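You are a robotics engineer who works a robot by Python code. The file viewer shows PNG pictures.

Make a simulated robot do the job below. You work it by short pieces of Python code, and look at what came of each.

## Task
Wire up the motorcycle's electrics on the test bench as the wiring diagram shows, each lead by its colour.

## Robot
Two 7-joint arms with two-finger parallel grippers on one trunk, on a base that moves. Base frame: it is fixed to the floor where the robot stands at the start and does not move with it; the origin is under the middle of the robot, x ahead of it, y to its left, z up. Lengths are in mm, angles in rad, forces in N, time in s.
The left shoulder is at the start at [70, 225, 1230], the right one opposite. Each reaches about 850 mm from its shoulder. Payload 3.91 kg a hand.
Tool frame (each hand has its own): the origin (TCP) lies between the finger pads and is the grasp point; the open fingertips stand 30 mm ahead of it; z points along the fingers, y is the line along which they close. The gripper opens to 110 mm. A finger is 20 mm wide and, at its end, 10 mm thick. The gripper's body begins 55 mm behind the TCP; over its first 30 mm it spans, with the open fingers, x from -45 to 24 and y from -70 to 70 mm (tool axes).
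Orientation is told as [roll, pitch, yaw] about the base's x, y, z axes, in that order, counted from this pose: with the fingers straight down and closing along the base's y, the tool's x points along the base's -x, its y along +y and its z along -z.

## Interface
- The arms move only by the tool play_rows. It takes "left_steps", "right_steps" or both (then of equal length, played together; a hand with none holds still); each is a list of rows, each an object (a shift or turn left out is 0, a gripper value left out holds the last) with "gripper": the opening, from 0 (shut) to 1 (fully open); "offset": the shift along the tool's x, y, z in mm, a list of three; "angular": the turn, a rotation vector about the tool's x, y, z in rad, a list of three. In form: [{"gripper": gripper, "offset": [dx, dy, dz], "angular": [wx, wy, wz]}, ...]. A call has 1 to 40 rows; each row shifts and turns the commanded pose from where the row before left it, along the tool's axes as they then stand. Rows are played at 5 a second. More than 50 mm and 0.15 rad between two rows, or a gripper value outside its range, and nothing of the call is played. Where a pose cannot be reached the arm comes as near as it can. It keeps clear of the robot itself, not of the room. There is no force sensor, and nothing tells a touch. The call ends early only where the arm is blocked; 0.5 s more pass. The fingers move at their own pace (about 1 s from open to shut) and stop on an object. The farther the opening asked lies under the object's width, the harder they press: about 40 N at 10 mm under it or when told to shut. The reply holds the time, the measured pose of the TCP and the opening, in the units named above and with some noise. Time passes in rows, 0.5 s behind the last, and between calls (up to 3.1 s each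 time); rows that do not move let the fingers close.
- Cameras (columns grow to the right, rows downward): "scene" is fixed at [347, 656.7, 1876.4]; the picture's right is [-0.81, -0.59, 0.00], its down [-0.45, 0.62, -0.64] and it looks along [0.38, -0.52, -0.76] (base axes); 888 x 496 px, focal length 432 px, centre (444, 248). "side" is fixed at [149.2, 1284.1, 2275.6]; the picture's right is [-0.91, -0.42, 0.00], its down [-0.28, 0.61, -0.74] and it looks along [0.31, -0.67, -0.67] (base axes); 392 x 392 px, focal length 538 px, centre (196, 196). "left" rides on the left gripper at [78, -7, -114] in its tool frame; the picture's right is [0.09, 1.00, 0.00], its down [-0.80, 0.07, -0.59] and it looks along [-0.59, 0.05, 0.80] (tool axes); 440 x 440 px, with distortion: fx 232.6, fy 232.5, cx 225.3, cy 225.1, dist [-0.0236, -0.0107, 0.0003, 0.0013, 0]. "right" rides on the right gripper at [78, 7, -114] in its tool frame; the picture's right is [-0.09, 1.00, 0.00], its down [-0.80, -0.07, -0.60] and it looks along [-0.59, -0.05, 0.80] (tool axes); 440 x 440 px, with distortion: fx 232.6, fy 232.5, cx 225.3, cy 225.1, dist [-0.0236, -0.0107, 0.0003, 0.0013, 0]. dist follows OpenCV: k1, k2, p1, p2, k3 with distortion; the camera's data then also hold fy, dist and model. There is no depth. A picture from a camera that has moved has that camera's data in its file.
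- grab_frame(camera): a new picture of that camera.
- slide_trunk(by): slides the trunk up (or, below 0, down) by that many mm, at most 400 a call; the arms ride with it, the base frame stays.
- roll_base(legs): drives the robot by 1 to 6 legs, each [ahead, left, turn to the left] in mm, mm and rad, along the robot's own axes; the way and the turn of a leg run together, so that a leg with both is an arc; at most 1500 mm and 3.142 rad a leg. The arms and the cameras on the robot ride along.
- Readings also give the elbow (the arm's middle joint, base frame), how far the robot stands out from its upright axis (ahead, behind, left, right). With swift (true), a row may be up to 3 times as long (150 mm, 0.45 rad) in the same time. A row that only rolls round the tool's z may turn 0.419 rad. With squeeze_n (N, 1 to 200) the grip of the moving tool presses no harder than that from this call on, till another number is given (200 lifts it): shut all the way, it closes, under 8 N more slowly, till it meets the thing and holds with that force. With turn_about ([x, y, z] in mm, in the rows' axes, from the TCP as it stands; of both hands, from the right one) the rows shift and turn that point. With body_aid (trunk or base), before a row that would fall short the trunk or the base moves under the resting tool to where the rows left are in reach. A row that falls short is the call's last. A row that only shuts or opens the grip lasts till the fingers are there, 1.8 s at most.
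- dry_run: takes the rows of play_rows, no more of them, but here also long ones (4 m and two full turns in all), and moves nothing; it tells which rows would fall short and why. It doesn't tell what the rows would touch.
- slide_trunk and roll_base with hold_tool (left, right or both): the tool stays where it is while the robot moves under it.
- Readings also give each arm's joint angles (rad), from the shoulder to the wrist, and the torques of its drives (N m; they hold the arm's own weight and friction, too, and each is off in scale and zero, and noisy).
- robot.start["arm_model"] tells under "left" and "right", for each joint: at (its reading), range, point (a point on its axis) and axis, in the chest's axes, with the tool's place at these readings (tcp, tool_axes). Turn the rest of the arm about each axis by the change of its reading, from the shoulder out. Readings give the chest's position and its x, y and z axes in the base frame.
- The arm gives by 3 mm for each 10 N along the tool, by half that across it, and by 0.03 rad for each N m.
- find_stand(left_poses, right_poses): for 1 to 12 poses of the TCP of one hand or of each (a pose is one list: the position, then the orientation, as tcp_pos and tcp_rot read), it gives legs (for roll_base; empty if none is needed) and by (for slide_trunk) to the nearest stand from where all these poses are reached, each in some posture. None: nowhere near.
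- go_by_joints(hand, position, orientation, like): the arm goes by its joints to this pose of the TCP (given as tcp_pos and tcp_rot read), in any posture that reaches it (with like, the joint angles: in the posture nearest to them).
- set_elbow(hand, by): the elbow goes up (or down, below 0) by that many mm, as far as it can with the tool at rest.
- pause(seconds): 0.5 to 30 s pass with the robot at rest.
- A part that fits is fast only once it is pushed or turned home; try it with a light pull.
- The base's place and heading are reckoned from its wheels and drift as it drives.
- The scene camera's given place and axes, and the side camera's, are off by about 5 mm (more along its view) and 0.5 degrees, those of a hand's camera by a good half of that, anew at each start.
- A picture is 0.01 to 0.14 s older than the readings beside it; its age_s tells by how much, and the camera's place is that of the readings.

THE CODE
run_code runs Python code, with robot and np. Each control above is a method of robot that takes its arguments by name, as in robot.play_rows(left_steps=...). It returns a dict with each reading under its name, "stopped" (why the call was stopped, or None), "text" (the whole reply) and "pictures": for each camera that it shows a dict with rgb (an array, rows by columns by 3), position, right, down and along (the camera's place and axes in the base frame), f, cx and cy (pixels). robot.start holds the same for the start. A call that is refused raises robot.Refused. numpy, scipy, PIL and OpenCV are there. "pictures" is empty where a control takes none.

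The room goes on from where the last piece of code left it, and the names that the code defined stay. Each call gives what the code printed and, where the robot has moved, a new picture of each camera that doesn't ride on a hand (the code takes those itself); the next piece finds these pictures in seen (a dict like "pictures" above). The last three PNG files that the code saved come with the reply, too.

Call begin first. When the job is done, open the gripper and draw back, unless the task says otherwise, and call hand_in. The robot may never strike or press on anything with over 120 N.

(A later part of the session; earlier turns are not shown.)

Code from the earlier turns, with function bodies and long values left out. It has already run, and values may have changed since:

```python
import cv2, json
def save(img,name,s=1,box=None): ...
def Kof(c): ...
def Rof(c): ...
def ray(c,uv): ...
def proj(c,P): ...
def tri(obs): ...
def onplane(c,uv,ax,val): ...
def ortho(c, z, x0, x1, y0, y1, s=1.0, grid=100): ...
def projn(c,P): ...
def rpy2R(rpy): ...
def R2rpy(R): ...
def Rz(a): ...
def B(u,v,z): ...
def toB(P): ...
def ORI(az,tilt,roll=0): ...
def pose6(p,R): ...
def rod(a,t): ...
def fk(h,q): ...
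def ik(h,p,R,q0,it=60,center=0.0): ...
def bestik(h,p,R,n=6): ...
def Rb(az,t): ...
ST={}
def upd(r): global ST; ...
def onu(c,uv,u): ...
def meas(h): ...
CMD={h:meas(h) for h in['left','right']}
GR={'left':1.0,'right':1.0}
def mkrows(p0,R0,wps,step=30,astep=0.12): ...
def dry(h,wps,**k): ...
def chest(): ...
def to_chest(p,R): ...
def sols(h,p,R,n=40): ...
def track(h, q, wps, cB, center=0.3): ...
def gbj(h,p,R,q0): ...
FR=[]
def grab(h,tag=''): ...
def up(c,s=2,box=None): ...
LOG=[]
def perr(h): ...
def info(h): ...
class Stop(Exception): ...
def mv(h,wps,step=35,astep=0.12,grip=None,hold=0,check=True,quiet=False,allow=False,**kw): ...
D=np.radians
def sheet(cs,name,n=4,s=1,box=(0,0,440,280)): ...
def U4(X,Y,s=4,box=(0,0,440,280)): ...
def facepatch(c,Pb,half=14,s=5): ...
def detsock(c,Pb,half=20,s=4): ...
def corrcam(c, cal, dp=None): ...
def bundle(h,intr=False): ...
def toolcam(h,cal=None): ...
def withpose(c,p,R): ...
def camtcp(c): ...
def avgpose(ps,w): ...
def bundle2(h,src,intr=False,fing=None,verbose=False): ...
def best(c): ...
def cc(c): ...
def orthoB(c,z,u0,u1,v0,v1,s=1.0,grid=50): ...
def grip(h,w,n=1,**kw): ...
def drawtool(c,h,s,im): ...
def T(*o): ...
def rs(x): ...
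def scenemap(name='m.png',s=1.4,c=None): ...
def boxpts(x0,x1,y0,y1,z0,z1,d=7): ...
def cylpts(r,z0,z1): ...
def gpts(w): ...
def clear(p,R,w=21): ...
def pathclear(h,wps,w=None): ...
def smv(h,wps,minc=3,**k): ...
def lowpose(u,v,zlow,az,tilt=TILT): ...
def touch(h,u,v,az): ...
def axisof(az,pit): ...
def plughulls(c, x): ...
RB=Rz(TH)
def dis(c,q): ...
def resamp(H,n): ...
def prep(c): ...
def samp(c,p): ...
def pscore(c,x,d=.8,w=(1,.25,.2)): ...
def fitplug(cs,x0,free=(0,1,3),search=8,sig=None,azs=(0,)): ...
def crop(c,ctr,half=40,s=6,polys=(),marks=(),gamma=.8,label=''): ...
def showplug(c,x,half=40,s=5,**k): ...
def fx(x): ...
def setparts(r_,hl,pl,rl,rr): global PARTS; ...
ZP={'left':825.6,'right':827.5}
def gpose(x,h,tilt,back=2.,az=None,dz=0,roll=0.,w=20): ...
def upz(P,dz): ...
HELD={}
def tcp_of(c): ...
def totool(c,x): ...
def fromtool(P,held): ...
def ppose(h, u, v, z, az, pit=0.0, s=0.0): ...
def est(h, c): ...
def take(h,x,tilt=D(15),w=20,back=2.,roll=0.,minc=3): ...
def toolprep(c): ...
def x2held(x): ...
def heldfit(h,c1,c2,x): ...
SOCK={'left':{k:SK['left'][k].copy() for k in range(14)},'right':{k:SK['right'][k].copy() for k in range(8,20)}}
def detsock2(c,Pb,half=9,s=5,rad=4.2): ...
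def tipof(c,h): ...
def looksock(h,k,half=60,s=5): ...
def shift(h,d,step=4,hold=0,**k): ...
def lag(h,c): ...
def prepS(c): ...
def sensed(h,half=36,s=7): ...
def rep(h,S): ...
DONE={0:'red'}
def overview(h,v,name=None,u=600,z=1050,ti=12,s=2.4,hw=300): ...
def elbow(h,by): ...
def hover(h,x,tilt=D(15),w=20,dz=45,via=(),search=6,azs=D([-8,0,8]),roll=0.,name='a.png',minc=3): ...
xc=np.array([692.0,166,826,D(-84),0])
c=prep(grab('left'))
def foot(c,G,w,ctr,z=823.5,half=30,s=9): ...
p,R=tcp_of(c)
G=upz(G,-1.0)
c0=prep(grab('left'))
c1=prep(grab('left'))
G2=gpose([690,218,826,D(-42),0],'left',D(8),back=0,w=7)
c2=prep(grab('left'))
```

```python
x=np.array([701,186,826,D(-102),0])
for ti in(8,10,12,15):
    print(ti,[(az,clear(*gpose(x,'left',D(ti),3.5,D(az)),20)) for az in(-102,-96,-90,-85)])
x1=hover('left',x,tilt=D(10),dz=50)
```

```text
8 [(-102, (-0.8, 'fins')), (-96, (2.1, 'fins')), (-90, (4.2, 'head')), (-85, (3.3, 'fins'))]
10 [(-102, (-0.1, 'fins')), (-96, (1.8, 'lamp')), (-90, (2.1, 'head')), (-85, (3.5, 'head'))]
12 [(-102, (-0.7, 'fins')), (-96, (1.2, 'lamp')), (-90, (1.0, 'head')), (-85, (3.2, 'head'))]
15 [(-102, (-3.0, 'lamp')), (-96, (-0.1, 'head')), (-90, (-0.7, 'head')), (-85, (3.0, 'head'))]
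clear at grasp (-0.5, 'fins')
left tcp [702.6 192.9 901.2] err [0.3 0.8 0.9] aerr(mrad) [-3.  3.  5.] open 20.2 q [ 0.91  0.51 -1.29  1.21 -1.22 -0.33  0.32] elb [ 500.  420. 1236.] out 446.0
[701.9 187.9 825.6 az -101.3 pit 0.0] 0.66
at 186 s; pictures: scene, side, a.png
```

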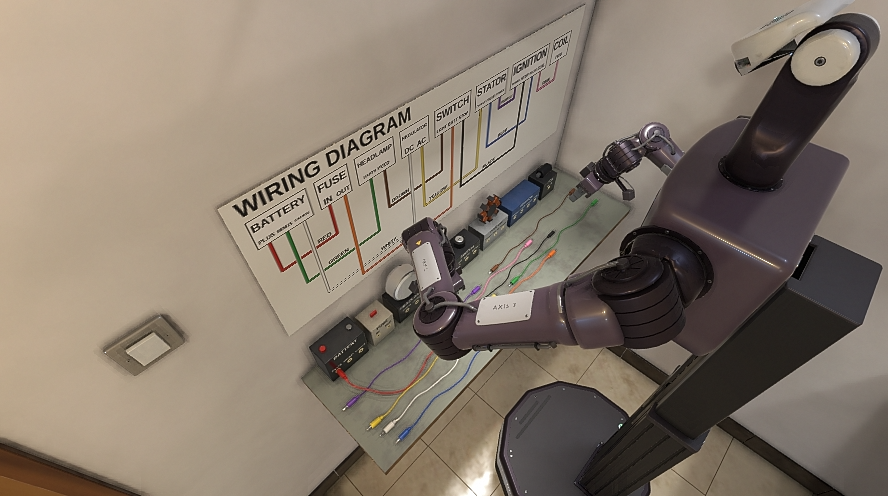

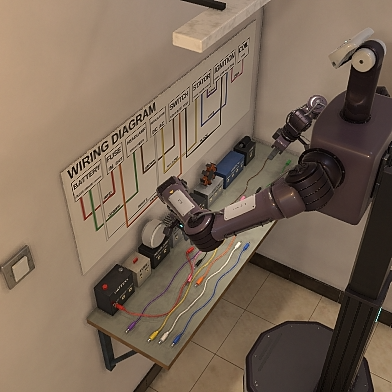

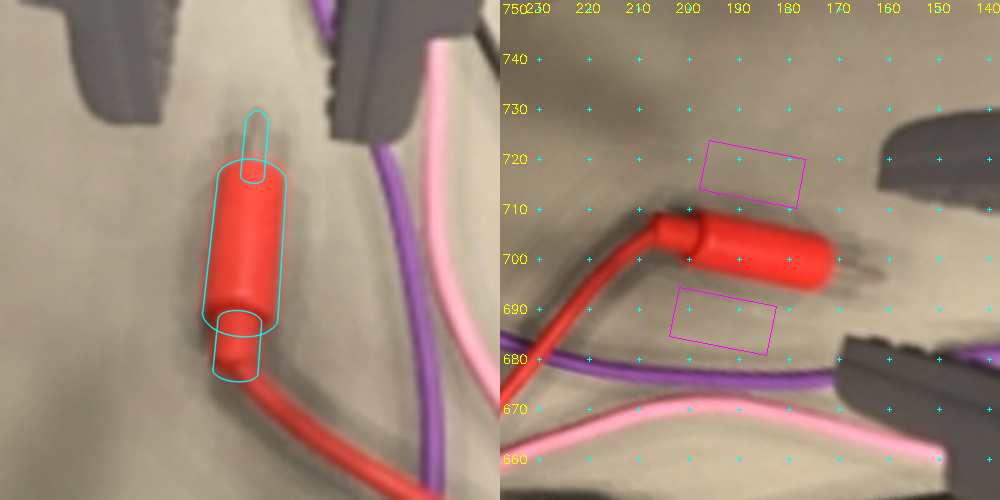

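```python
ZLOW={'left':818.5,'right':819.0};HV={'left':5.8,'right':7.3}
def take(h,x,tilt=D(15),w=20,back=3.5,roll=0.,az=None,minc=2.5,side=0.,lift=25):
    if abs(GR[h]*110-w)>.5: grip(h,w)
    G=gpose(x,h,tilt,back,az,roll=roll,w=w)
    smv(h,upz(G,18),step=20,hold=1,quiet=True,minc=minc)
    c=prep(grab(h));x2,s_=fitplug([c],x,search=0,sig=np.array([3,3,3,.15,.15]));ims=[showplug(c,x2,36,6)]
    if np.linalg.norm(x2[:2]-x[:2])>3.5: print('second fit disagrees',fx(x2));x2=np.array(x)
    x3=fromtool(CMD[h],totool(c,x2));x3[3]=x2[3];x3[:2]+=side*np.array([-np.sin(x3[3]),np.cos(x3[3])])
    ez=(est(h,c)[0]-CMD[h][0])[2]
    G=gpose(x3,h,tilt,back,az,roll=roll,w=w,dz=-ez*.8)
    smv(h,[upz(G,16),upz(G,3)],step=8,quiet=True,minc=minc-1,check=False);smv(h,G,step=3,quiet=True,minc=minc-2,check=False)
    c0=prep(grab(h));p,R=est(h,c0);low=min((p+R@[10,s*(w/2+8),30])[2] for s in(1,-1))
    print('down',fx(x2),'ez %.1f low %.1f press %.1f'%(ez,low,(p-CMD[h][0])[2]))
    if low>822.0:
        save(crop(c0,(225,190),50,7),'a.png');raise Stop('finger stands on something')
    grip(h,0);c1=prep(grab(h))
    smv(h,upz(G,lift),step=10,hold=1,minc=minc-2,check=False,quiet=True);c2=prep(grab(h));print('opening',ST[h+'_opening'])
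    k=dict(c1);k['lab']=c2['lab'];k['rgb']=c2['rgb']
    p,R=tcp_of(c1);a=toB(-R[:,0]);low=min((p+R@[10,s*14,30])[2] for s in(1,-1))
    g=toB(p+R@[0,0,26]);xx=np.array([0,0,low+HV[h],np.arctan2(a[1],a[0]),0]);ax=axisof(xx[3],0)
    xx[:2]=g[:2]+ax[:2]*((x2[:2]-g[:2])@ax[:2])
    xh,s_=fitplug([k],xx,free=(0,1),search=0)
    HELD[h]=totool(c1,xh);print('held',HELD[h][0],HELD[h][1]*100,'moved',(xh-xx)[:2],round(s_,2))
    ims+=[showplug(c0,x2,36,6),showplug(k,xh,36,6)];save(np.hstack(ims),'a.png')
    if not 9<ST[h+'_opening']<11.2: raise Stop('odd opening')
def slipfit(h,c):
    x=fromtool(est(h,c),HELD[h]);cs=prepS(FR[c['id']]);xf,s_=fitplug([cs],x,free=(0,1),search=0);return (xf-x)[:2]
def aim(h,k,via=(),step=25):
    S=SOCK[h][k]
    smv(h,list(via)+[ppose(h,S[0]-28,S[1],S[2]+12,0,s=26)],step=step,quiet=True)
    smv(h,ppose(h,S[0]-12,S[1],S[2],0,s=26),step=8,hold=1)
    c,tip,out,im=looksock(h,k,40,6);print('slip',slipfit(h,c));ims=[im]
    if k not in out: save(im,'b.png');raise Stop('socket not seen')
    d=out[k][0]-tip;shift(h,[d[0]-5.5,d[1],d[2]],hold=1)
    c,tip,out,im=looksock(h,k,40,6);ims.append(im)
    if k not in out: save(np.hstack(ims),'b.png');raise Stop('socket not seen')
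    d=out[k][0]-tip;print('rest',d);return d,ims
def push(h,k,d,ims,maxlag=6.5):
    S=SOCK[h][k]
    shift(h,[d[0]-2,.8*d[1],.8*d[2]]);c=prepS(grab(h));l0=lag(h,c)
    ok=False;hist=[]
    for i in range(11):
        shift(h,[3 if i<6 else 2,0,0])
        c,x,tip,slip,im=sensed(h,40,6);l_=lag(h,c)-l0;dep=tip[0]-S[0]+slip[0];hist.append('%.1f/%.1f,%.1f,%.1f'%(dep,*l_))
        if dep<3 and l_[0]<-4 or slip[0]<-2: break
        if dep>3.5 and (abs(l_[1])>1.2 or abs(l_[2])>1.6): shift(h,[0,.4*l_[1],.4*l_[2]])
        if l_[0]<-maxlag and dep>11 or l_[0]<-10: ok=dep>11;break
    print('depth/lag',' '.join(hist),'| tip',tip-S,'slip',slip[:2]);ims.append(im)
    shift(h,[l_[0]-.8,0,0])
    if not ok: save(np.hstack(ims),'b.png');raise Stop('not home')
    return ims
def release(h,k,ims,col,w=21):
    S=SOCK[h][k];grip(h,w)
    shift(h,[-4,0,18],step=9);smv(h,(CMD[h][0]+B(-35,0,40),CMD[h][1]),hold=1,quiet=True)
    c=prep(grab(h));xs=np.array([S[0]-13,S[1],S[2],0,0]);xf,s_=fitplug([c],xs,free=(0,1),search=0)
    print('seated offset',(xf-xs)[:2],round(s_,2));ims.append(showplug(c,xs,40,6));DONE[k]=col
    save(np.vstack([np.hstack(ims[:2]),np.hstack(ims[2:4])]),'b.png')
print(clear(*gpose(x1,'left',D(10),3.5,D(-87),roll=D(2),w=22),22))
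take('left',x1,D(10),w=22,az=D(-87),roll=D(2))
```

```text
(5.3, 'head')
down [701.1 187.0 825.6 az -101.6 pit 0.0] ez 1.7 low 820.0 press 2.9
opening 10.3
held [-6.96  0.3  27.65] [-98.44  -0.62  17.6 ] moved [ 0.51 -3.06] 0.6
at 191 s; pictures: scene, side, a.png
```

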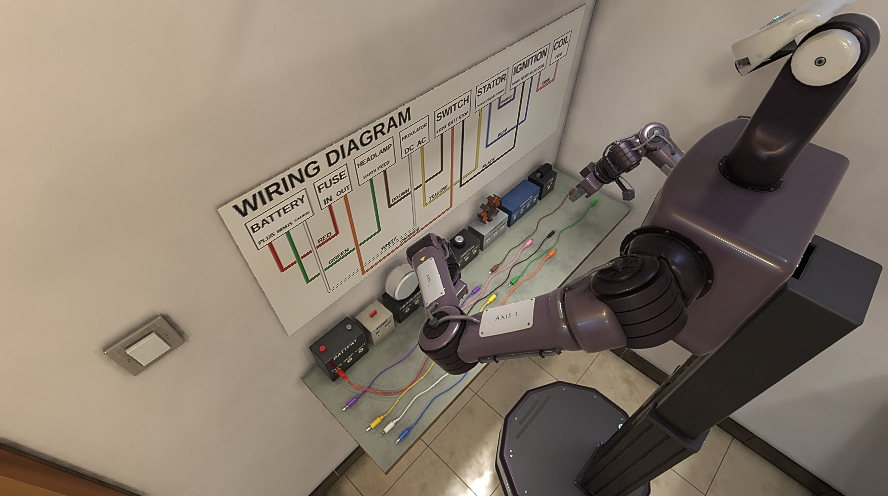

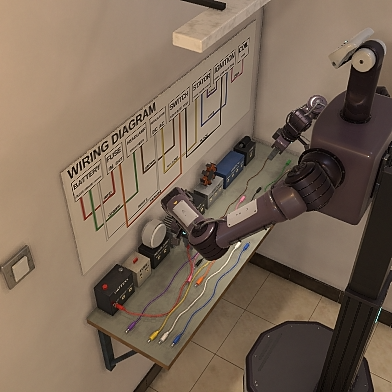

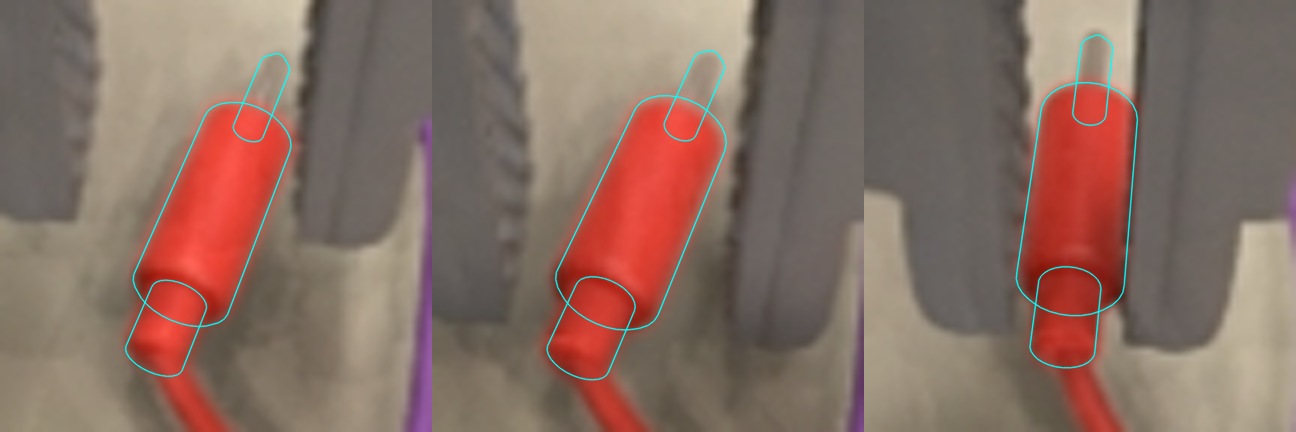

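```python
via=[ppose('left',685,200,900,D(-85)),ppose('left',660,290,950,D(-50)),ppose('left',680,390,940,D(-10)),ppose('left',700,402,900,0)]
d,ims=aim('left',3,via)
save(np.hstack(ims),'b.png')
```

```text
left tcp [712.4 401.6 881.1] err [ 0.9 -0.1 -0.5] aerr(mrad) [-2.  4.  3.] open 10.3 q [ 0.62  0.87 -0.98  1.3  -1.   -0.5   1.65] elb [ 413.  509. 1238.] out 445.0
tip [749.28 402.1  855.92] az 0.1 pit -0.2 {1: ([0.4, -0.8], 0.99), 2: ([0.3, -0.7], 0.99), 3: ([0.0, -0.5], 0.99), 4: ([-0.1, -0.5], 0.99), 5: ([-0.5, -0.4], 0.99)}
slip [-0.17  0.17]
tip [755.95 402.25 855.41] az 0.1 pit -0.1 {1: ([0.5, -0.6], 0.99), 2: ([0.4, -0.4], 0.99), 3: ([0.2, -0.3], 0.99), 4: ([0.2, -0.4], 0.99), 5: ([-0.1, -0.4], 0.99)}
rest [ 5.25 -0.   -0.04]
at 197 s; pictures: scene, side, b.png
```

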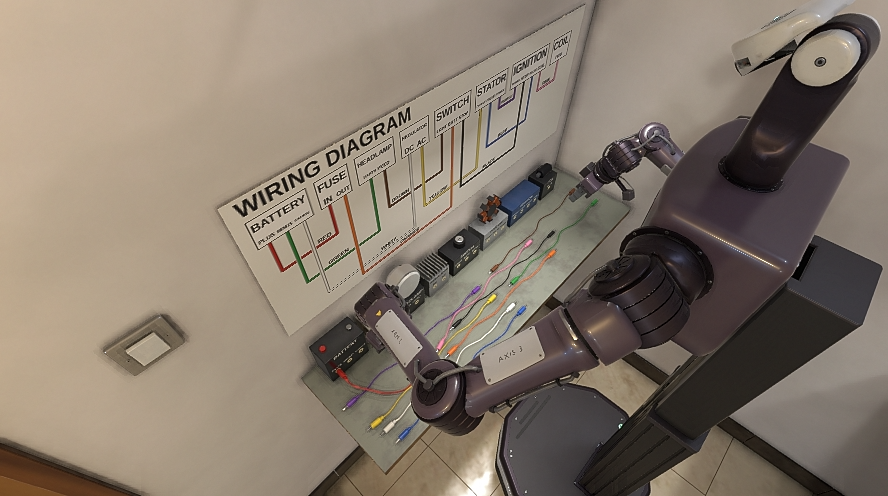

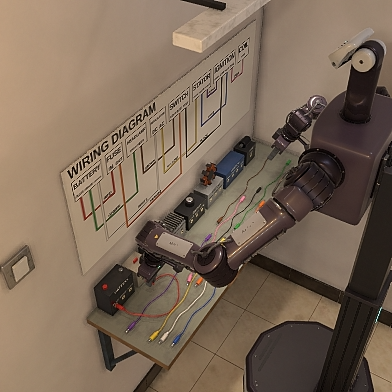

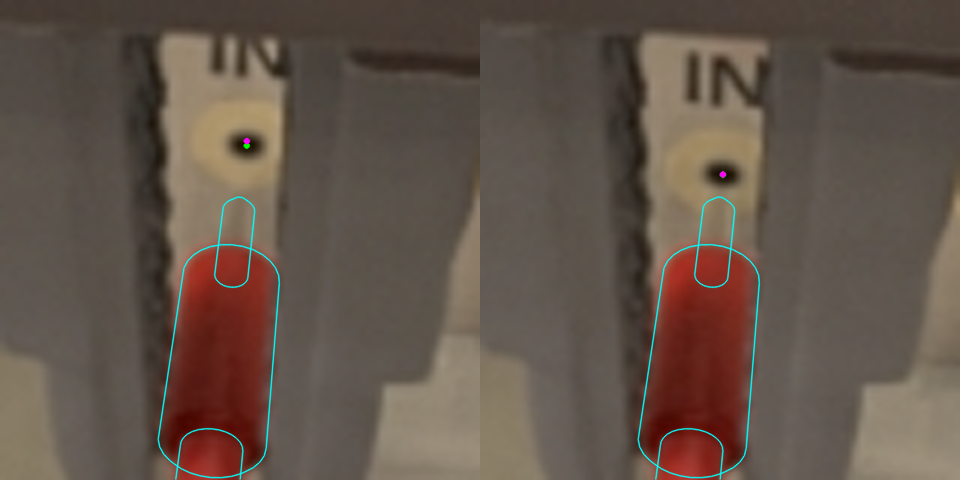

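```python
ims=push('left',3,d,ims)
release('left',3,ims,'red')
```

```text
depth/lag 1.3/0.3,1.2,-0.3 3.2/-0.8,0.2,0.4 5.8/-1.2,0.3,-0.9 7.7/-2.3,1.0,0.4 9.2/-3.7,0.4,-0.4 9.5/-6.2,0.7,0.2 13.9/-3.9,1.1,-0.5 13.6/-6.1,1.4,-0.3 13.6/-8.1,0.8,-0.1 | tip [13.69  0.87 -0.55] slip [-0.09  0.27]
seated offset [0.22 0.19] 0.64
at 206 s; pictures: scene, side, b.png
```

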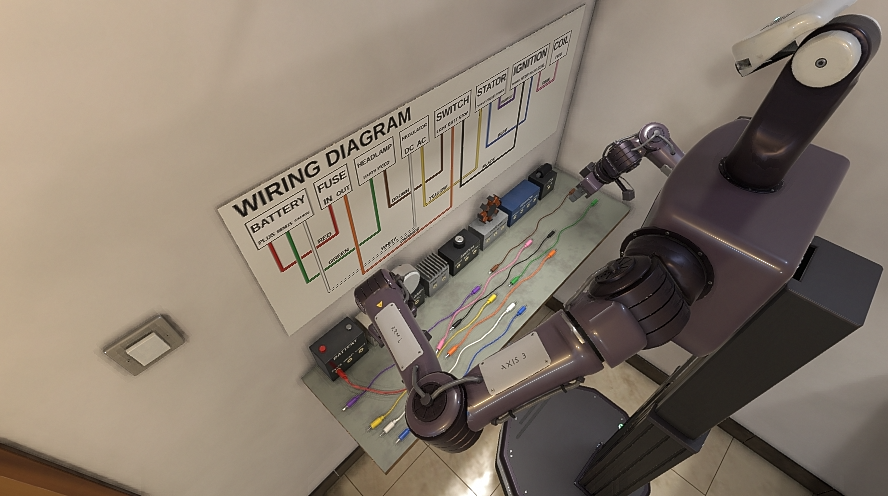

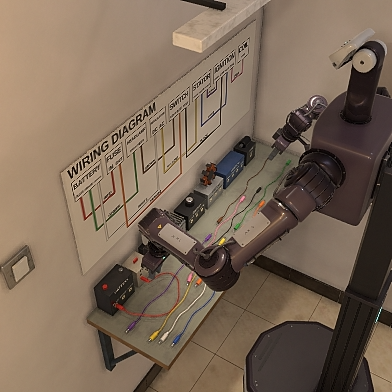

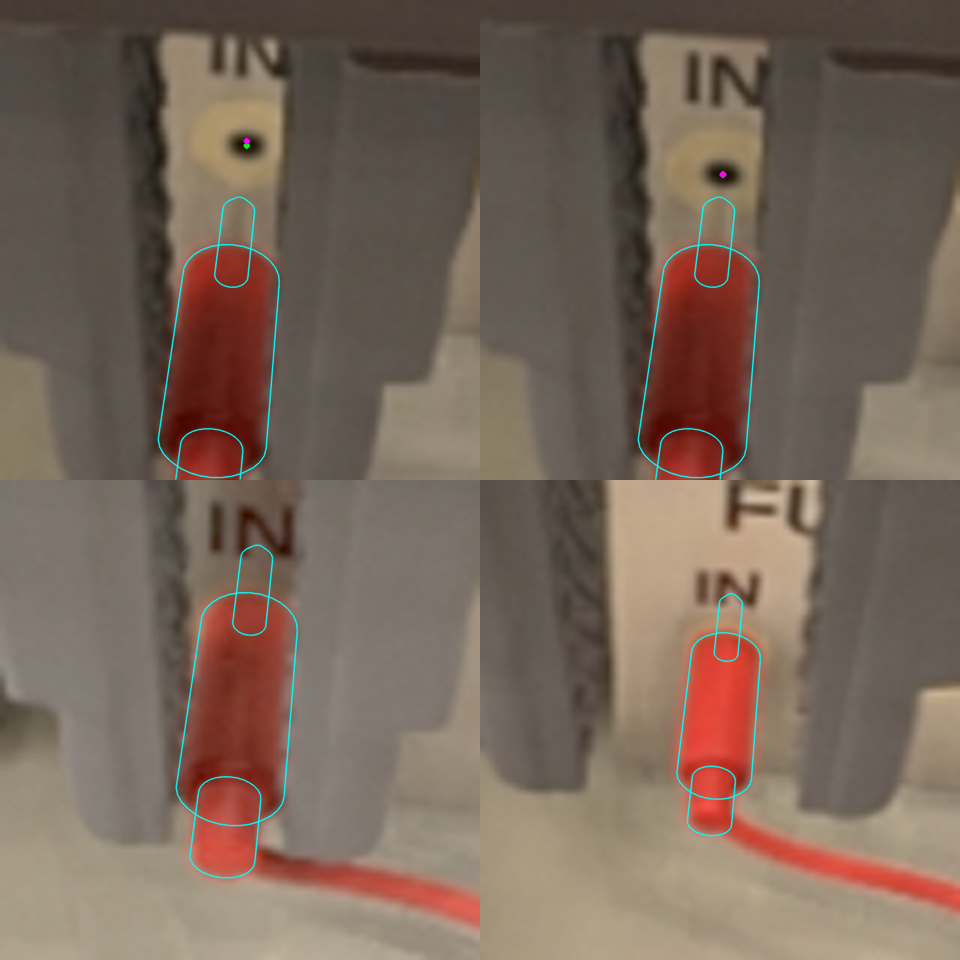

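```python
def lowelbow(h,zmax=1150):
    if ST[h+'_elbow'][2]>zmax: elbow(h,-min(200,ST[h+'_elbow'][2]-1115))
lowelbow('left')
c,im=overview('left',330,'a.png',u=605,z=1030,ti=15,s=2.2)
lowelbow('left')
```

```text
elbow left tcp [699.4 403.  938.4] err [ 2.2  0.8 -0.3] aerr(mrad) [-0.  2. -3.] open 21.4 q [ 0.2   0.25  0.3   1.44 -1.41 -1.33  1.09] elb [ 356.  374. 1121.] out 446.0
left tcp [ 606.9  330.2 1030.7] err [1.9 0.2 0.7] aerr(mrad) [-3.  1.  0.] open 21.4 q [ 0.98  1.24 -1.33  2.16 -1.2  -0.52  2.36] elb [ 383.  569. 1339.] out 445.0
elbow left tcp [ 606.3  329.2 1030. ] err [ 1.3 -0.8  0. ] aerr(mrad) [-1.  1.  1.] open 109.5 q [ 0.33  1.06 -0.56  2.12 -1.46 -0.68  2.25] elb [ 348.  548. 1261.] out 446.0
at 215 s; pictures: scene, side, a.png
```

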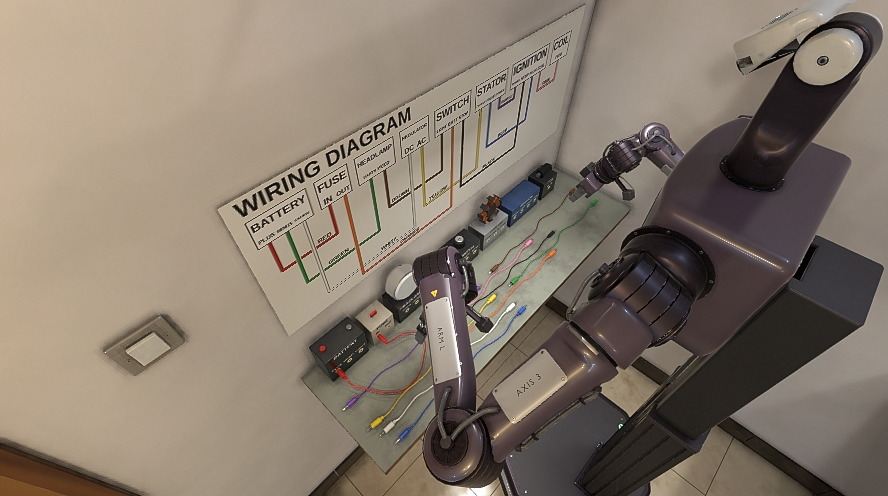

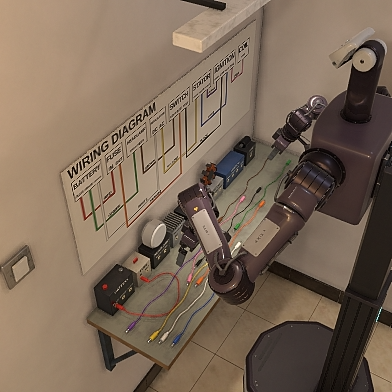

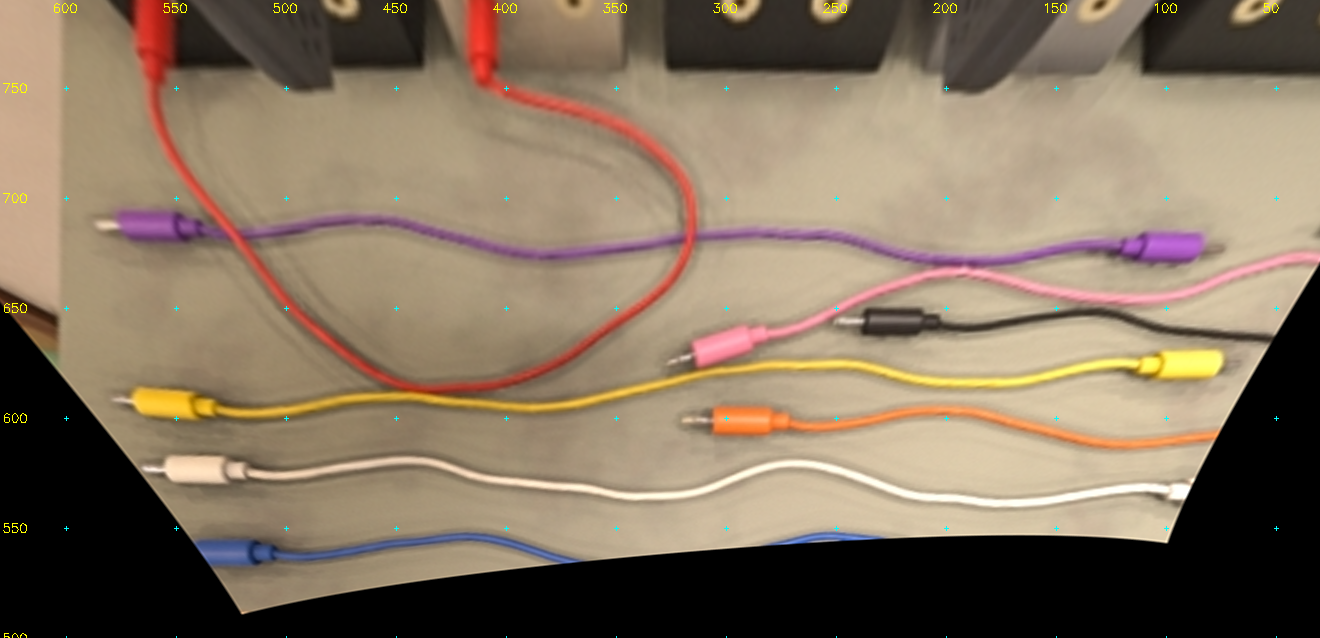

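```python
def mv(h,wps,step=35,astep=0.12,hold=0,check=True,quiet=False,**kw):
    if isinstance(wps,tuple):wps=[wps]
    rows,poses=mkrows(*CMD[h],wps,step,astep)
    for i in range(hold): rows.append(dict(offset=[0,0,0]));poses.append(poses[-1])
    n=5 if (h=='right' and check) else 40
    if check and n==5:
        d=robot.dry_run(**{h+'_steps':rows[:40]})['text']
        if 'would fall short' in d: raise Stop(d)
    for i in range(0,len(rows),n):
        ch=rows[i:i+n]
        if check and (n==40 or i>0):
            d=robot.dry_run(**{h+'_steps':ch})['text']
            if 'would fall short' in d: raise Stop(d)
        r=upd(robot.play_rows(**{h+'_steps':ch},**kw));LOG.append(r['text'])
        CMD[h]=poses[min(i+n,len(rows))-1]
        if r['stopped']:
            print('STOPPED',r['text']);CMD[h]=meas(h);raise Stop(r['stopped'])
        if h=='right' and check and toB(ST['right_elbow'])[1]<-365:
            upd(robot.set_elbow(hand='right',by=-60));print('guard',toB(ST['right_elbow']).round(),ST['stands out'][3])
    if not quiet:print(info(h))
    return r
def take(h,x,tilt=D(15),w=20,back=3.5,roll=0.,az=None,minc=2.5,side=0.,lift=25,nudge=0.):
    # side, nudge: along the plug's left, looking toward its pin
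    if abs(GR[h]*110-w)>.5: grip(h,w)
    G=gpose(x,h,tilt,back,az,roll=roll,w=w)
    smv(h,upz(G,18),step=20,hold=1,quiet=True,minc=minc,check=False)
    c=prep(grab(h));x2,s_=fitplug([c],x,search=0,sig=np.array([3,3,3,.15,.15]));ims=[showplug(c,x2,36,6)]
    if np.linalg.norm(x2[:2]-x[:2])>3.5: print('second fit disagrees',fx(x2));x2=np.array(x)
    lf=np.array([-np.sin(x2[3]),np.cos(x2[3]),0])
    x3=fromtool(CMD[h],totool(c,x2));x3[3]=x2[3];x3[:3]+=side*lf
    ez=(est(h,c)[0]-CMD[h][0])[2]
    G=gpose(x3,h,tilt,back,az,roll=roll,w=w,dz=-ez*.8)
    smv(h,[upz(G,16),upz(G,5.8)],step=8,quiet=True,minc=minc-1,check=False)
    if nudge:
        m=np.sign(nudge)*(abs(nudge)+w/2-6)-side
        shift(h,m*lf,step=3);G=(G[0]+RB@lf*(m-np.sign(nudge)*.7),G[1]);x2[:3]+=nudge*lf
    smv(h,G,step=3,quiet=True,minc=minc-2,check=False)
    c0=prep(grab(h));p,R=est(h,c0);low=min((p+R@[10,s*(w/2+8),30])[2] for s in(1,-1))
    print('down',fx(x2),'ez %.1f low %.1f press %.1f'%(ez,low,(p-CMD[h][0])[2]))
    if low>822.0:
        save(crop(c0,(225,190),50,7),'a.png');raise Stop('finger stands on something')
    grip(h,0);c1=prep(grab(h))
    smv(h,upz(G,lift),step=10,hold=1,minc=minc-2,check=False,quiet=True);c2=prep(grab(h));print('opening',ST[h+'_opening'])
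    k=dict(c1);k['lab']=c2['lab'];k['rgb']=c2['rgb']
    p,R=tcp_of(c1);a=toB(-R[:,0]);low=min((p+R@[10,s*14,30])[2] for s in(1,-1))
    g=toB(p+R@[0,0,26]);xx=np.array([0,0,low+HV[h],np.arctan2(a[1],a[0]),0]);ax=axisof(xx[3],0)
    xx[:2]=g[:2]+ax[:2]*((x2[:2]-g[:2])@ax[:2])
    xh,s_=fitplug([k],xx,free=(0,1),search=0)
    HELD[h]=totool(c1,xh);print('held',HELD[h][0],HELD[h][1]*100,'moved',(xh-xx)[:2],round(s_,2),'z',round(xh[2],1))
    ims+=[showplug(c0,x2,36,6),showplug(k,xh,36,6)];save(np.hstack(ims),'a.png')
    if not 9<ST[h+'_opening']<11.2: raise Stop('odd opening')
smv('left',(B(600,480,980),ORI(0,D(25))));lowelbow('left')
smv('right',(B(640,-150,960),ORI(D(-20),D(20))));lowelbow('right',1125)
x1=hover('right',[670,-151,0,D(-90),0],w=18)
```

```text
left tcp [601.1 482.9 981.6] err [1.1 2.9 1.6] aerr(mrad) [-3. -1.  1.] open 109.5 q [-0.14  1.66 -0.62  2.   -0.39 -0.33  1.79] elb [ 301.  592. 1412.] out 444.0
elbow left tcp [600.7 481.  979.1] err [ 0.7  1.  -0.9] aerr(mrad) [-3. -3.  3.] open 109.5 q [ 1.34  1.64 -2.02  2.01 -0.48 -0.35  1.72] elb [ 277.  593. 1385.] out 442.0
right tcp [ 640.8 -149.6  958.3] err [ 0.8  0.4 -1.7] aerr(mrad) [-5. -0. -6.] open 21.1 q [-0.07  0.38 -0.17  1.91 -1.   -1.38  1.62] elb [ 277. -267. 1121.] out 400.0
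clear at grasp (29.0, 'stat')
right tcp [ 671.4 -141.9  894.8] err [ 1.4  0.5 -0.8] aerr(mrad) [-2.  2. -3.] open 17.8 q [ 0.13  0.2  -0.31  1.49 -0.35 -1.63  2.2 ] elb [ 336. -212. 1110.] out 344.0
[671.1 -151.5 827.5 az -88.5 pit 0.0] 0.48
at 227 s; pictures: scene, side, a.png
```

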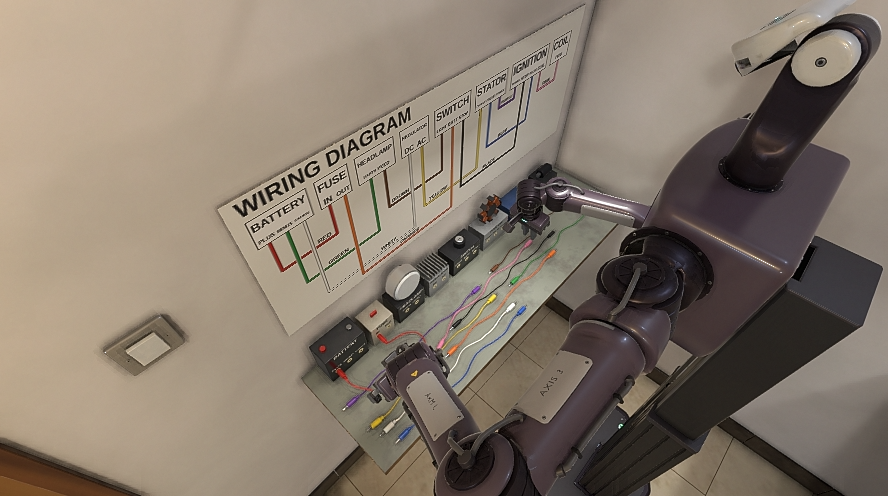

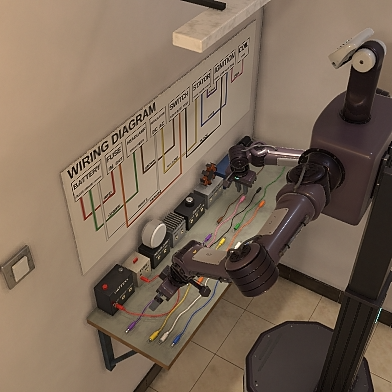

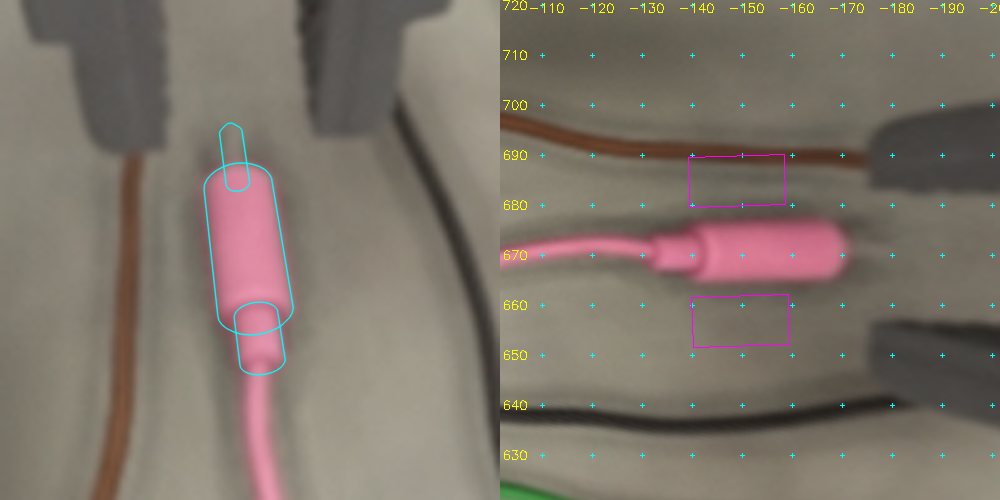

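```python
take('right',x1,w=18,nudge=-3)
```

```text
down [668.3 -152.2 827.5 az -88.4 pit 0.0] ez -0.4 low 820.2 press 0.9
opening 10.3
held [-2.54  1.17 25.8 ] [-96.61  -0.01  25.81] moved [1.16 0.48] 0.38 z 827.1
at 233 s; pictures: scene, side, a.png
```

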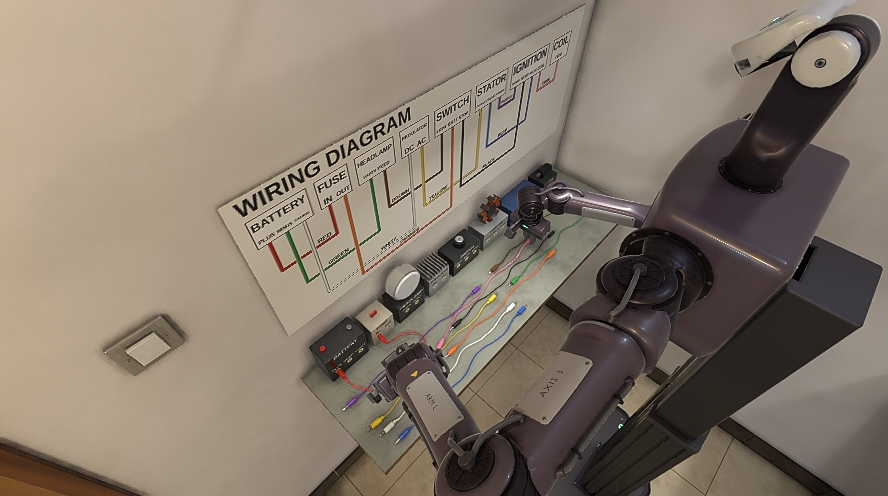

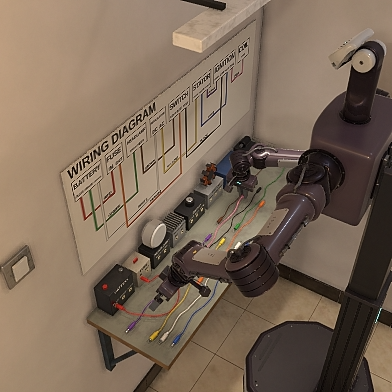

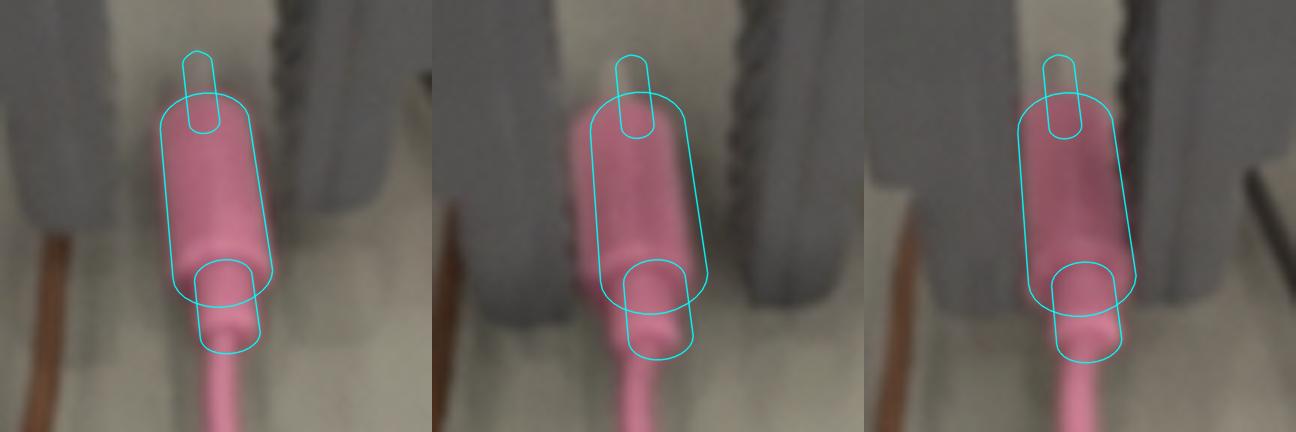

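```python
YO={'left':.35,'right':1.1}
h='right'
via=[ppose(h,678,-180,885,D(-88)),ppose(h,685,-330,885,D(-70)),ppose(h,700,-384,885,D(-20))]
d,ims=aim(h,19,via,step=20)
save(np.hstack(ims),'b.png')
```

```text
right tcp [ 709.4 -385.4  879.8] err [-0.6  0.3 -1.2] aerr(mrad) [ 4. -2. -6.] open 10.3 q [ 0.21  0.67 -0.05  1.12 -0.98 -0.73  0.89] elb [ 347. -342. 1174.] out 555.0
tip [ 745.13 -384.58  856.57] az -0.2 pit 0.1 {17: ([1.1, -0.6], 0.99), 18: ([1.1, -0.3], 0.99), 19: ([0.1, -0.3], 0.99)}
slip [0.73 0.28]
tip [ 751.87 -384.35  856.38] az -0.2 pit 0.1 {17: ([0.7, 0.1], 0.99), 18: ([0.9, 0.2], 0.99), 19: ([0.1, 0.3], 0.97)}
rest [ 5.26 -0.06  0.63]
at 242 s; pictures: scene, side, b.png
```

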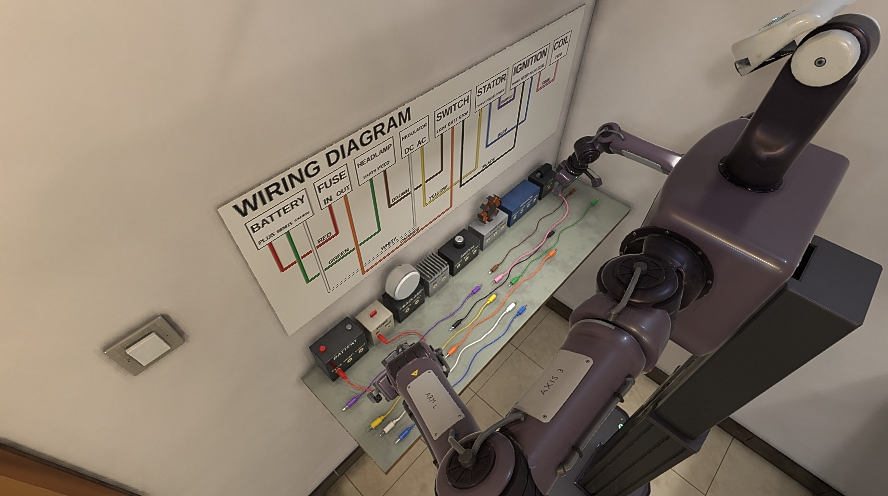

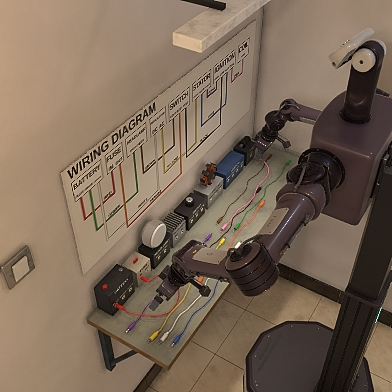

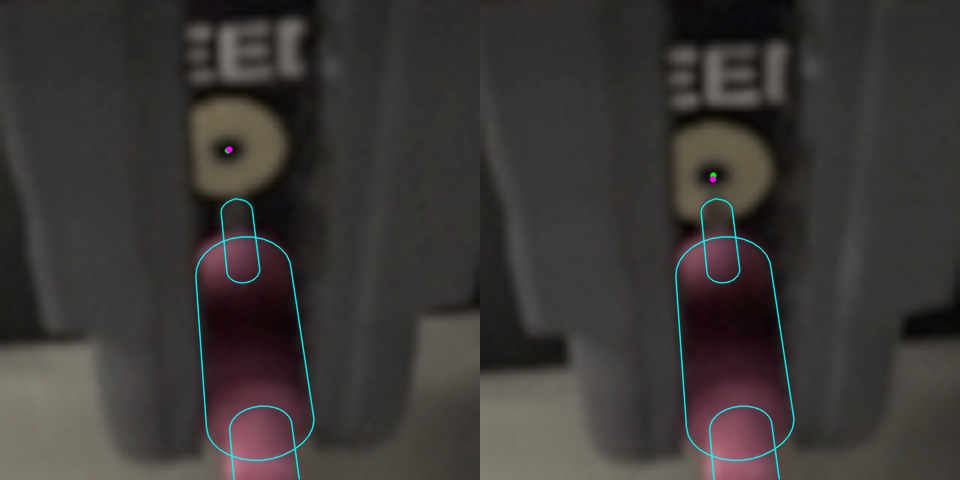

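```python
ims=push(h,19,d,ims)
release(h,19,ims,'pink')
smv(h,(B(640,-200,960),ORI(0,D(22))));lowelbow(h,1125)
smv(h,(B(630,-50,1000),ORI(0,D(18))));grip(h,110)
c=prep(grab(h));save(orthoB(c,825,540,780,-330,230,2.5),'c.png')
```

```text
depth/lag 1.5/-0.9,-0.3,0.6 3.2/-1.9,0.0,0.2 6.1/-2.1,0.6,0.8 7.0/-4.2,-0.5,0.9 8.2/-5.8,0.3,0.5 12.3/-4.8,-0.6,0.7 12.9/-6.2,-0.3,1.5 13.3/-7.6,0.3,1.1 | tip [12.96 -0.45 -0.06] slip [0.33 0.17]
seated offset [1.15 1.06] 0.49
right tcp [ 642.  -198.5  960.4] err [2.  1.5 0.4] aerr(mrad) [  1.   4. -11.] open 21.4 q [-0.14  0.55 -0.04  1.92 -1.08 -1.06  1.36] elb [ 265. -313. 1143.] out 452.0
elbow right tcp [ 641.5 -198.8  960.7] err [1.5 1.2 0.7] aerr(mrad) [-2. -2. -7.] open 21.4 q [-0.19  0.37  0.09  1.93 -1.03 -1.15  1.12] elb [ 244. -265. 1121.] out 395.0
right tcp [631.1 -50.7 999.6] err [ 1.1 -0.7 -0.4] aerr(mrad) [  0.   1. -10.] open 21.4 q [-0.08  0.04 -0.16  1.98 -1.04 -1.6   1.21] elb [ 274. -166. 1099.] out 286.0
at 257 s; pictures: scene, side, b.png, c.png
```

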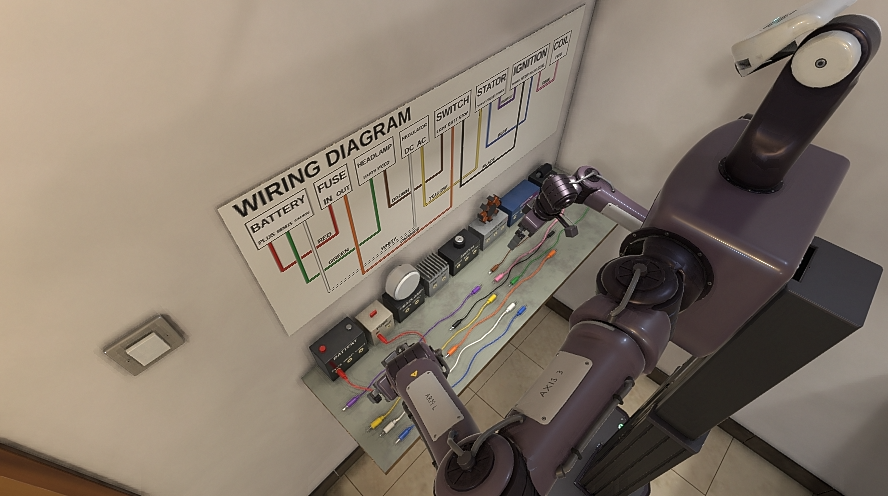

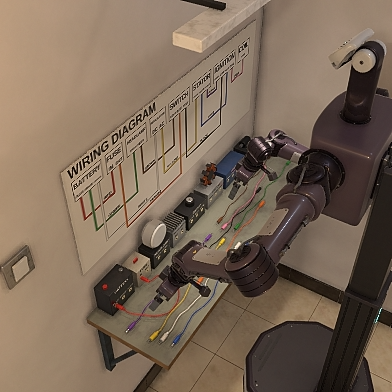

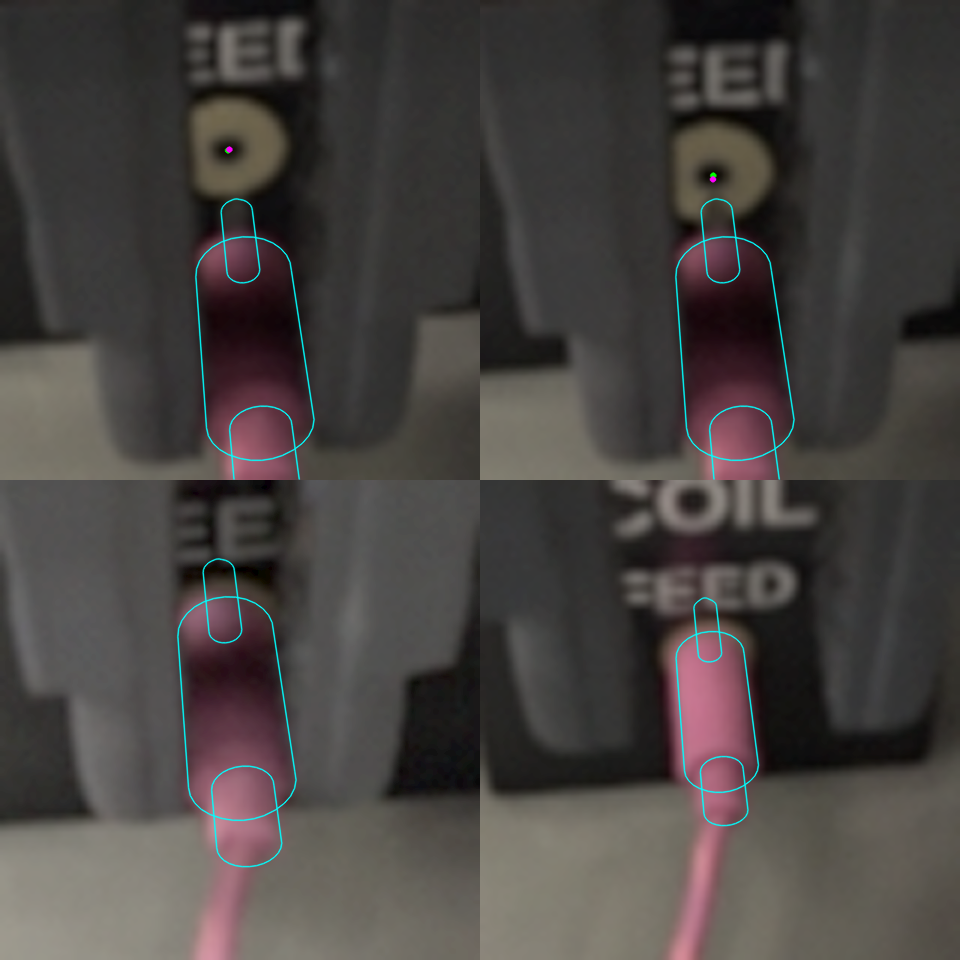

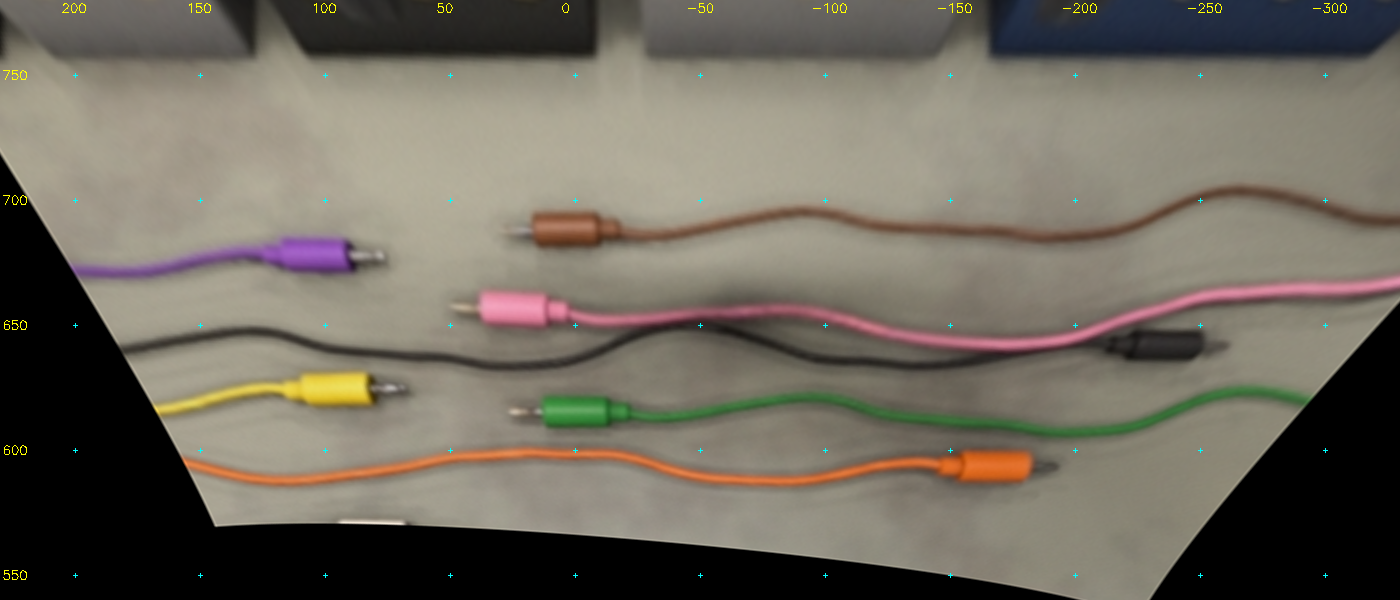

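```python
import inspect
def take(h,x,tilt=D(15),w=20,back=3.5,roll=0.,az=None,minc=2.5,side=0.,lift=25,nudge=0.):
    # side, nudge: along the plug's left, looking toward its pin
    if abs(GR[h]*110-w)>.5: grip(h,w)
    G=gpose(x,h,tilt,back,az,roll=roll,w=w)
    smv(h,upz(G,18),step=20,hold=1,quiet=True,minc=minc,check=False)
    c=prep(grab(h));x2,s_=fitplug([c],x,search=0,sig=np.array([3,3,3,.15,.15]));ims=[showplug(c,x2,36,5)]
    if np.linalg.norm(x2[:2]-x[:2])>3.5: print('second fit disagrees',fx(x2));x2=np.array(x)
    lf=np.array([-np.sin(x2[3]),np.cos(x2[3]),0])
    x3=fromtool(CMD[h],totool(c,x2));x3[3]=x2[3];x3[:3]+=(side-YO[h])*lf
    ez=(est(h,c)[0]-CMD[h][0])[2]
    G=gpose(x3,h,tilt,back,az,roll=roll,w=w,dz=-ez*.8)
    smv(h,[upz(G,16),upz(G,5.8)],step=8,quiet=True,minc=minc-1,check=False)
    if nudge:
        m=np.sign(nudge)*(abs(nudge)+w/2-5.5)-side
        shift(h,m*lf,step=3);G=(G[0]+RB@lf*(m-np.sign(nudge)*.5),G[1]);x2[:3]+=nudge*lf
    smv(h,G,step=3,quiet=True,minc=minc-2,check=False)
    c0=prep(grab(h));p,R=est(h,c0);low=min((p+R@[10,s*(w/2+8),30])[2] for s in(1,-1))
    print('down',fx(x2),'ez %.1f low %.1f press %.1f'%(ez,low,(p-CMD[h][0])[2]))
    if low>822.0:
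        save(crop(c0,(225,190),50,7),'a.png');raise Stop('finger stands on something')
    grip(h,0);c1=prep(grab(h))
    smv(h,upz(G,lift),step=10,hold=1,minc=minc-2,check=False,quiet=True);c2=prep(grab(h));print('opening',ST[h+'_opening'])
    k=dict(c1);k['lab']=c2['lab'];k['rgb']=c2['rgb']
    p,R=tcp_of(c1);a=toB(-R[:,0]);low=min((p+R@[10,s*14,30])[2] for s in(1,-1))
    g=toB(p+R@[0,YO[h],26]);xx=np.array([0,0,low+HV[h],np.arctan2(a[1],a[0]),0]);ax=axisof(xx[3],0)
    xx[:2]=g[:2]+ax[:2]*((x2[:2]-g[:2])@ax[:2])
    xh,s_=fitplug([k],xx,free=(0,1),search=0)
    HELD[h]=totool(c1,xh);print('held',HELD[h][0],HELD[h][1]*100,'moved',(xh-xx)[:2],round(s_,2),'z',round(xh[2],1))
    HELD[h][0][1]=.5*(HELD[h][0][1]+YO[h])
    ims+=[showplug(c0,x2,36,5),showplug(k,xh,36,5)];save(np.hstack(ims),'t.png')
    if not 9<ST[h+'_opening']<11.2: raise Stop('odd opening')
def release(h,k,ims,col,w=21):
    S=SOCK[h][k];grip(h,w)
    shift(h,[-4,0,18],step=9);smv(h,(CMD[h][0]+B(-35,0,40),CMD[h][1]),hold=1,quiet=True)
    c=prep(grab(h));xs=np.array([S[0]-13,S[1],S[2],0,0]);xf,s_=fitplug([c],xs,free=(0,1),search=0)
    print('seated offset',(xf-xs)[:2],round(s_,2));DONE[k]=col
    save(np.hstack([cv2.resize(i,(360,360),interpolation=cv2.INTER_AREA) for i in ims[1:3]+[showplug(c,xs,40,6)]]),'b.png')
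x1=hover(h,[657,24,0,D(89),0],w=19)
assert np.linalg.norm(x1[:2]-[657,24])<4
take(h,x1,w=19)
via=[ppose(h,665,-20,920,D(85)),ppose(h,660,-170,950,D(50)),ppose(h,690,-295,930,D(10)),ppose(h,700,-300,895,0)]
d,ims=aim(h,18,via,step=22)
save(np.hstack(ims),'b.png')
```

```text
clear at grasp (43.1, 'stat')
Traceback (most recent call last):
  File "code52", line 39, in <module>
    x1=hover(h,[657,24,0,D(89),0],w=19)
  File "code40", line 9, in hover
    smv(h,list(via)+[upz(G,90),upz(G,dz)],hold=1,minc=minc)
    ~~~^^^^^^^^^^^^^^^^^^^^^^^^^^^^^^^^^^^^^^^^^^^^^^^^^^^^
  File "code24", line 21, in smv
    return mv(h,wps,**k)
  File "code48", line 8, in mv
    if 'would fall short' in d: raise Stop(d)
                                ^^^^^^^^^^^^^
Stop: right hand would fall short: row 8, 9, 10, 11, 12, 13 (row 8: the arm would meet the robot's body; short by 3.0 mm and 0.052 rad; another posture of the arm reaches the last pose; with body_aid the robot looks for a place from which the rows are in reach)
at 259 s; pictures: scene, side
```

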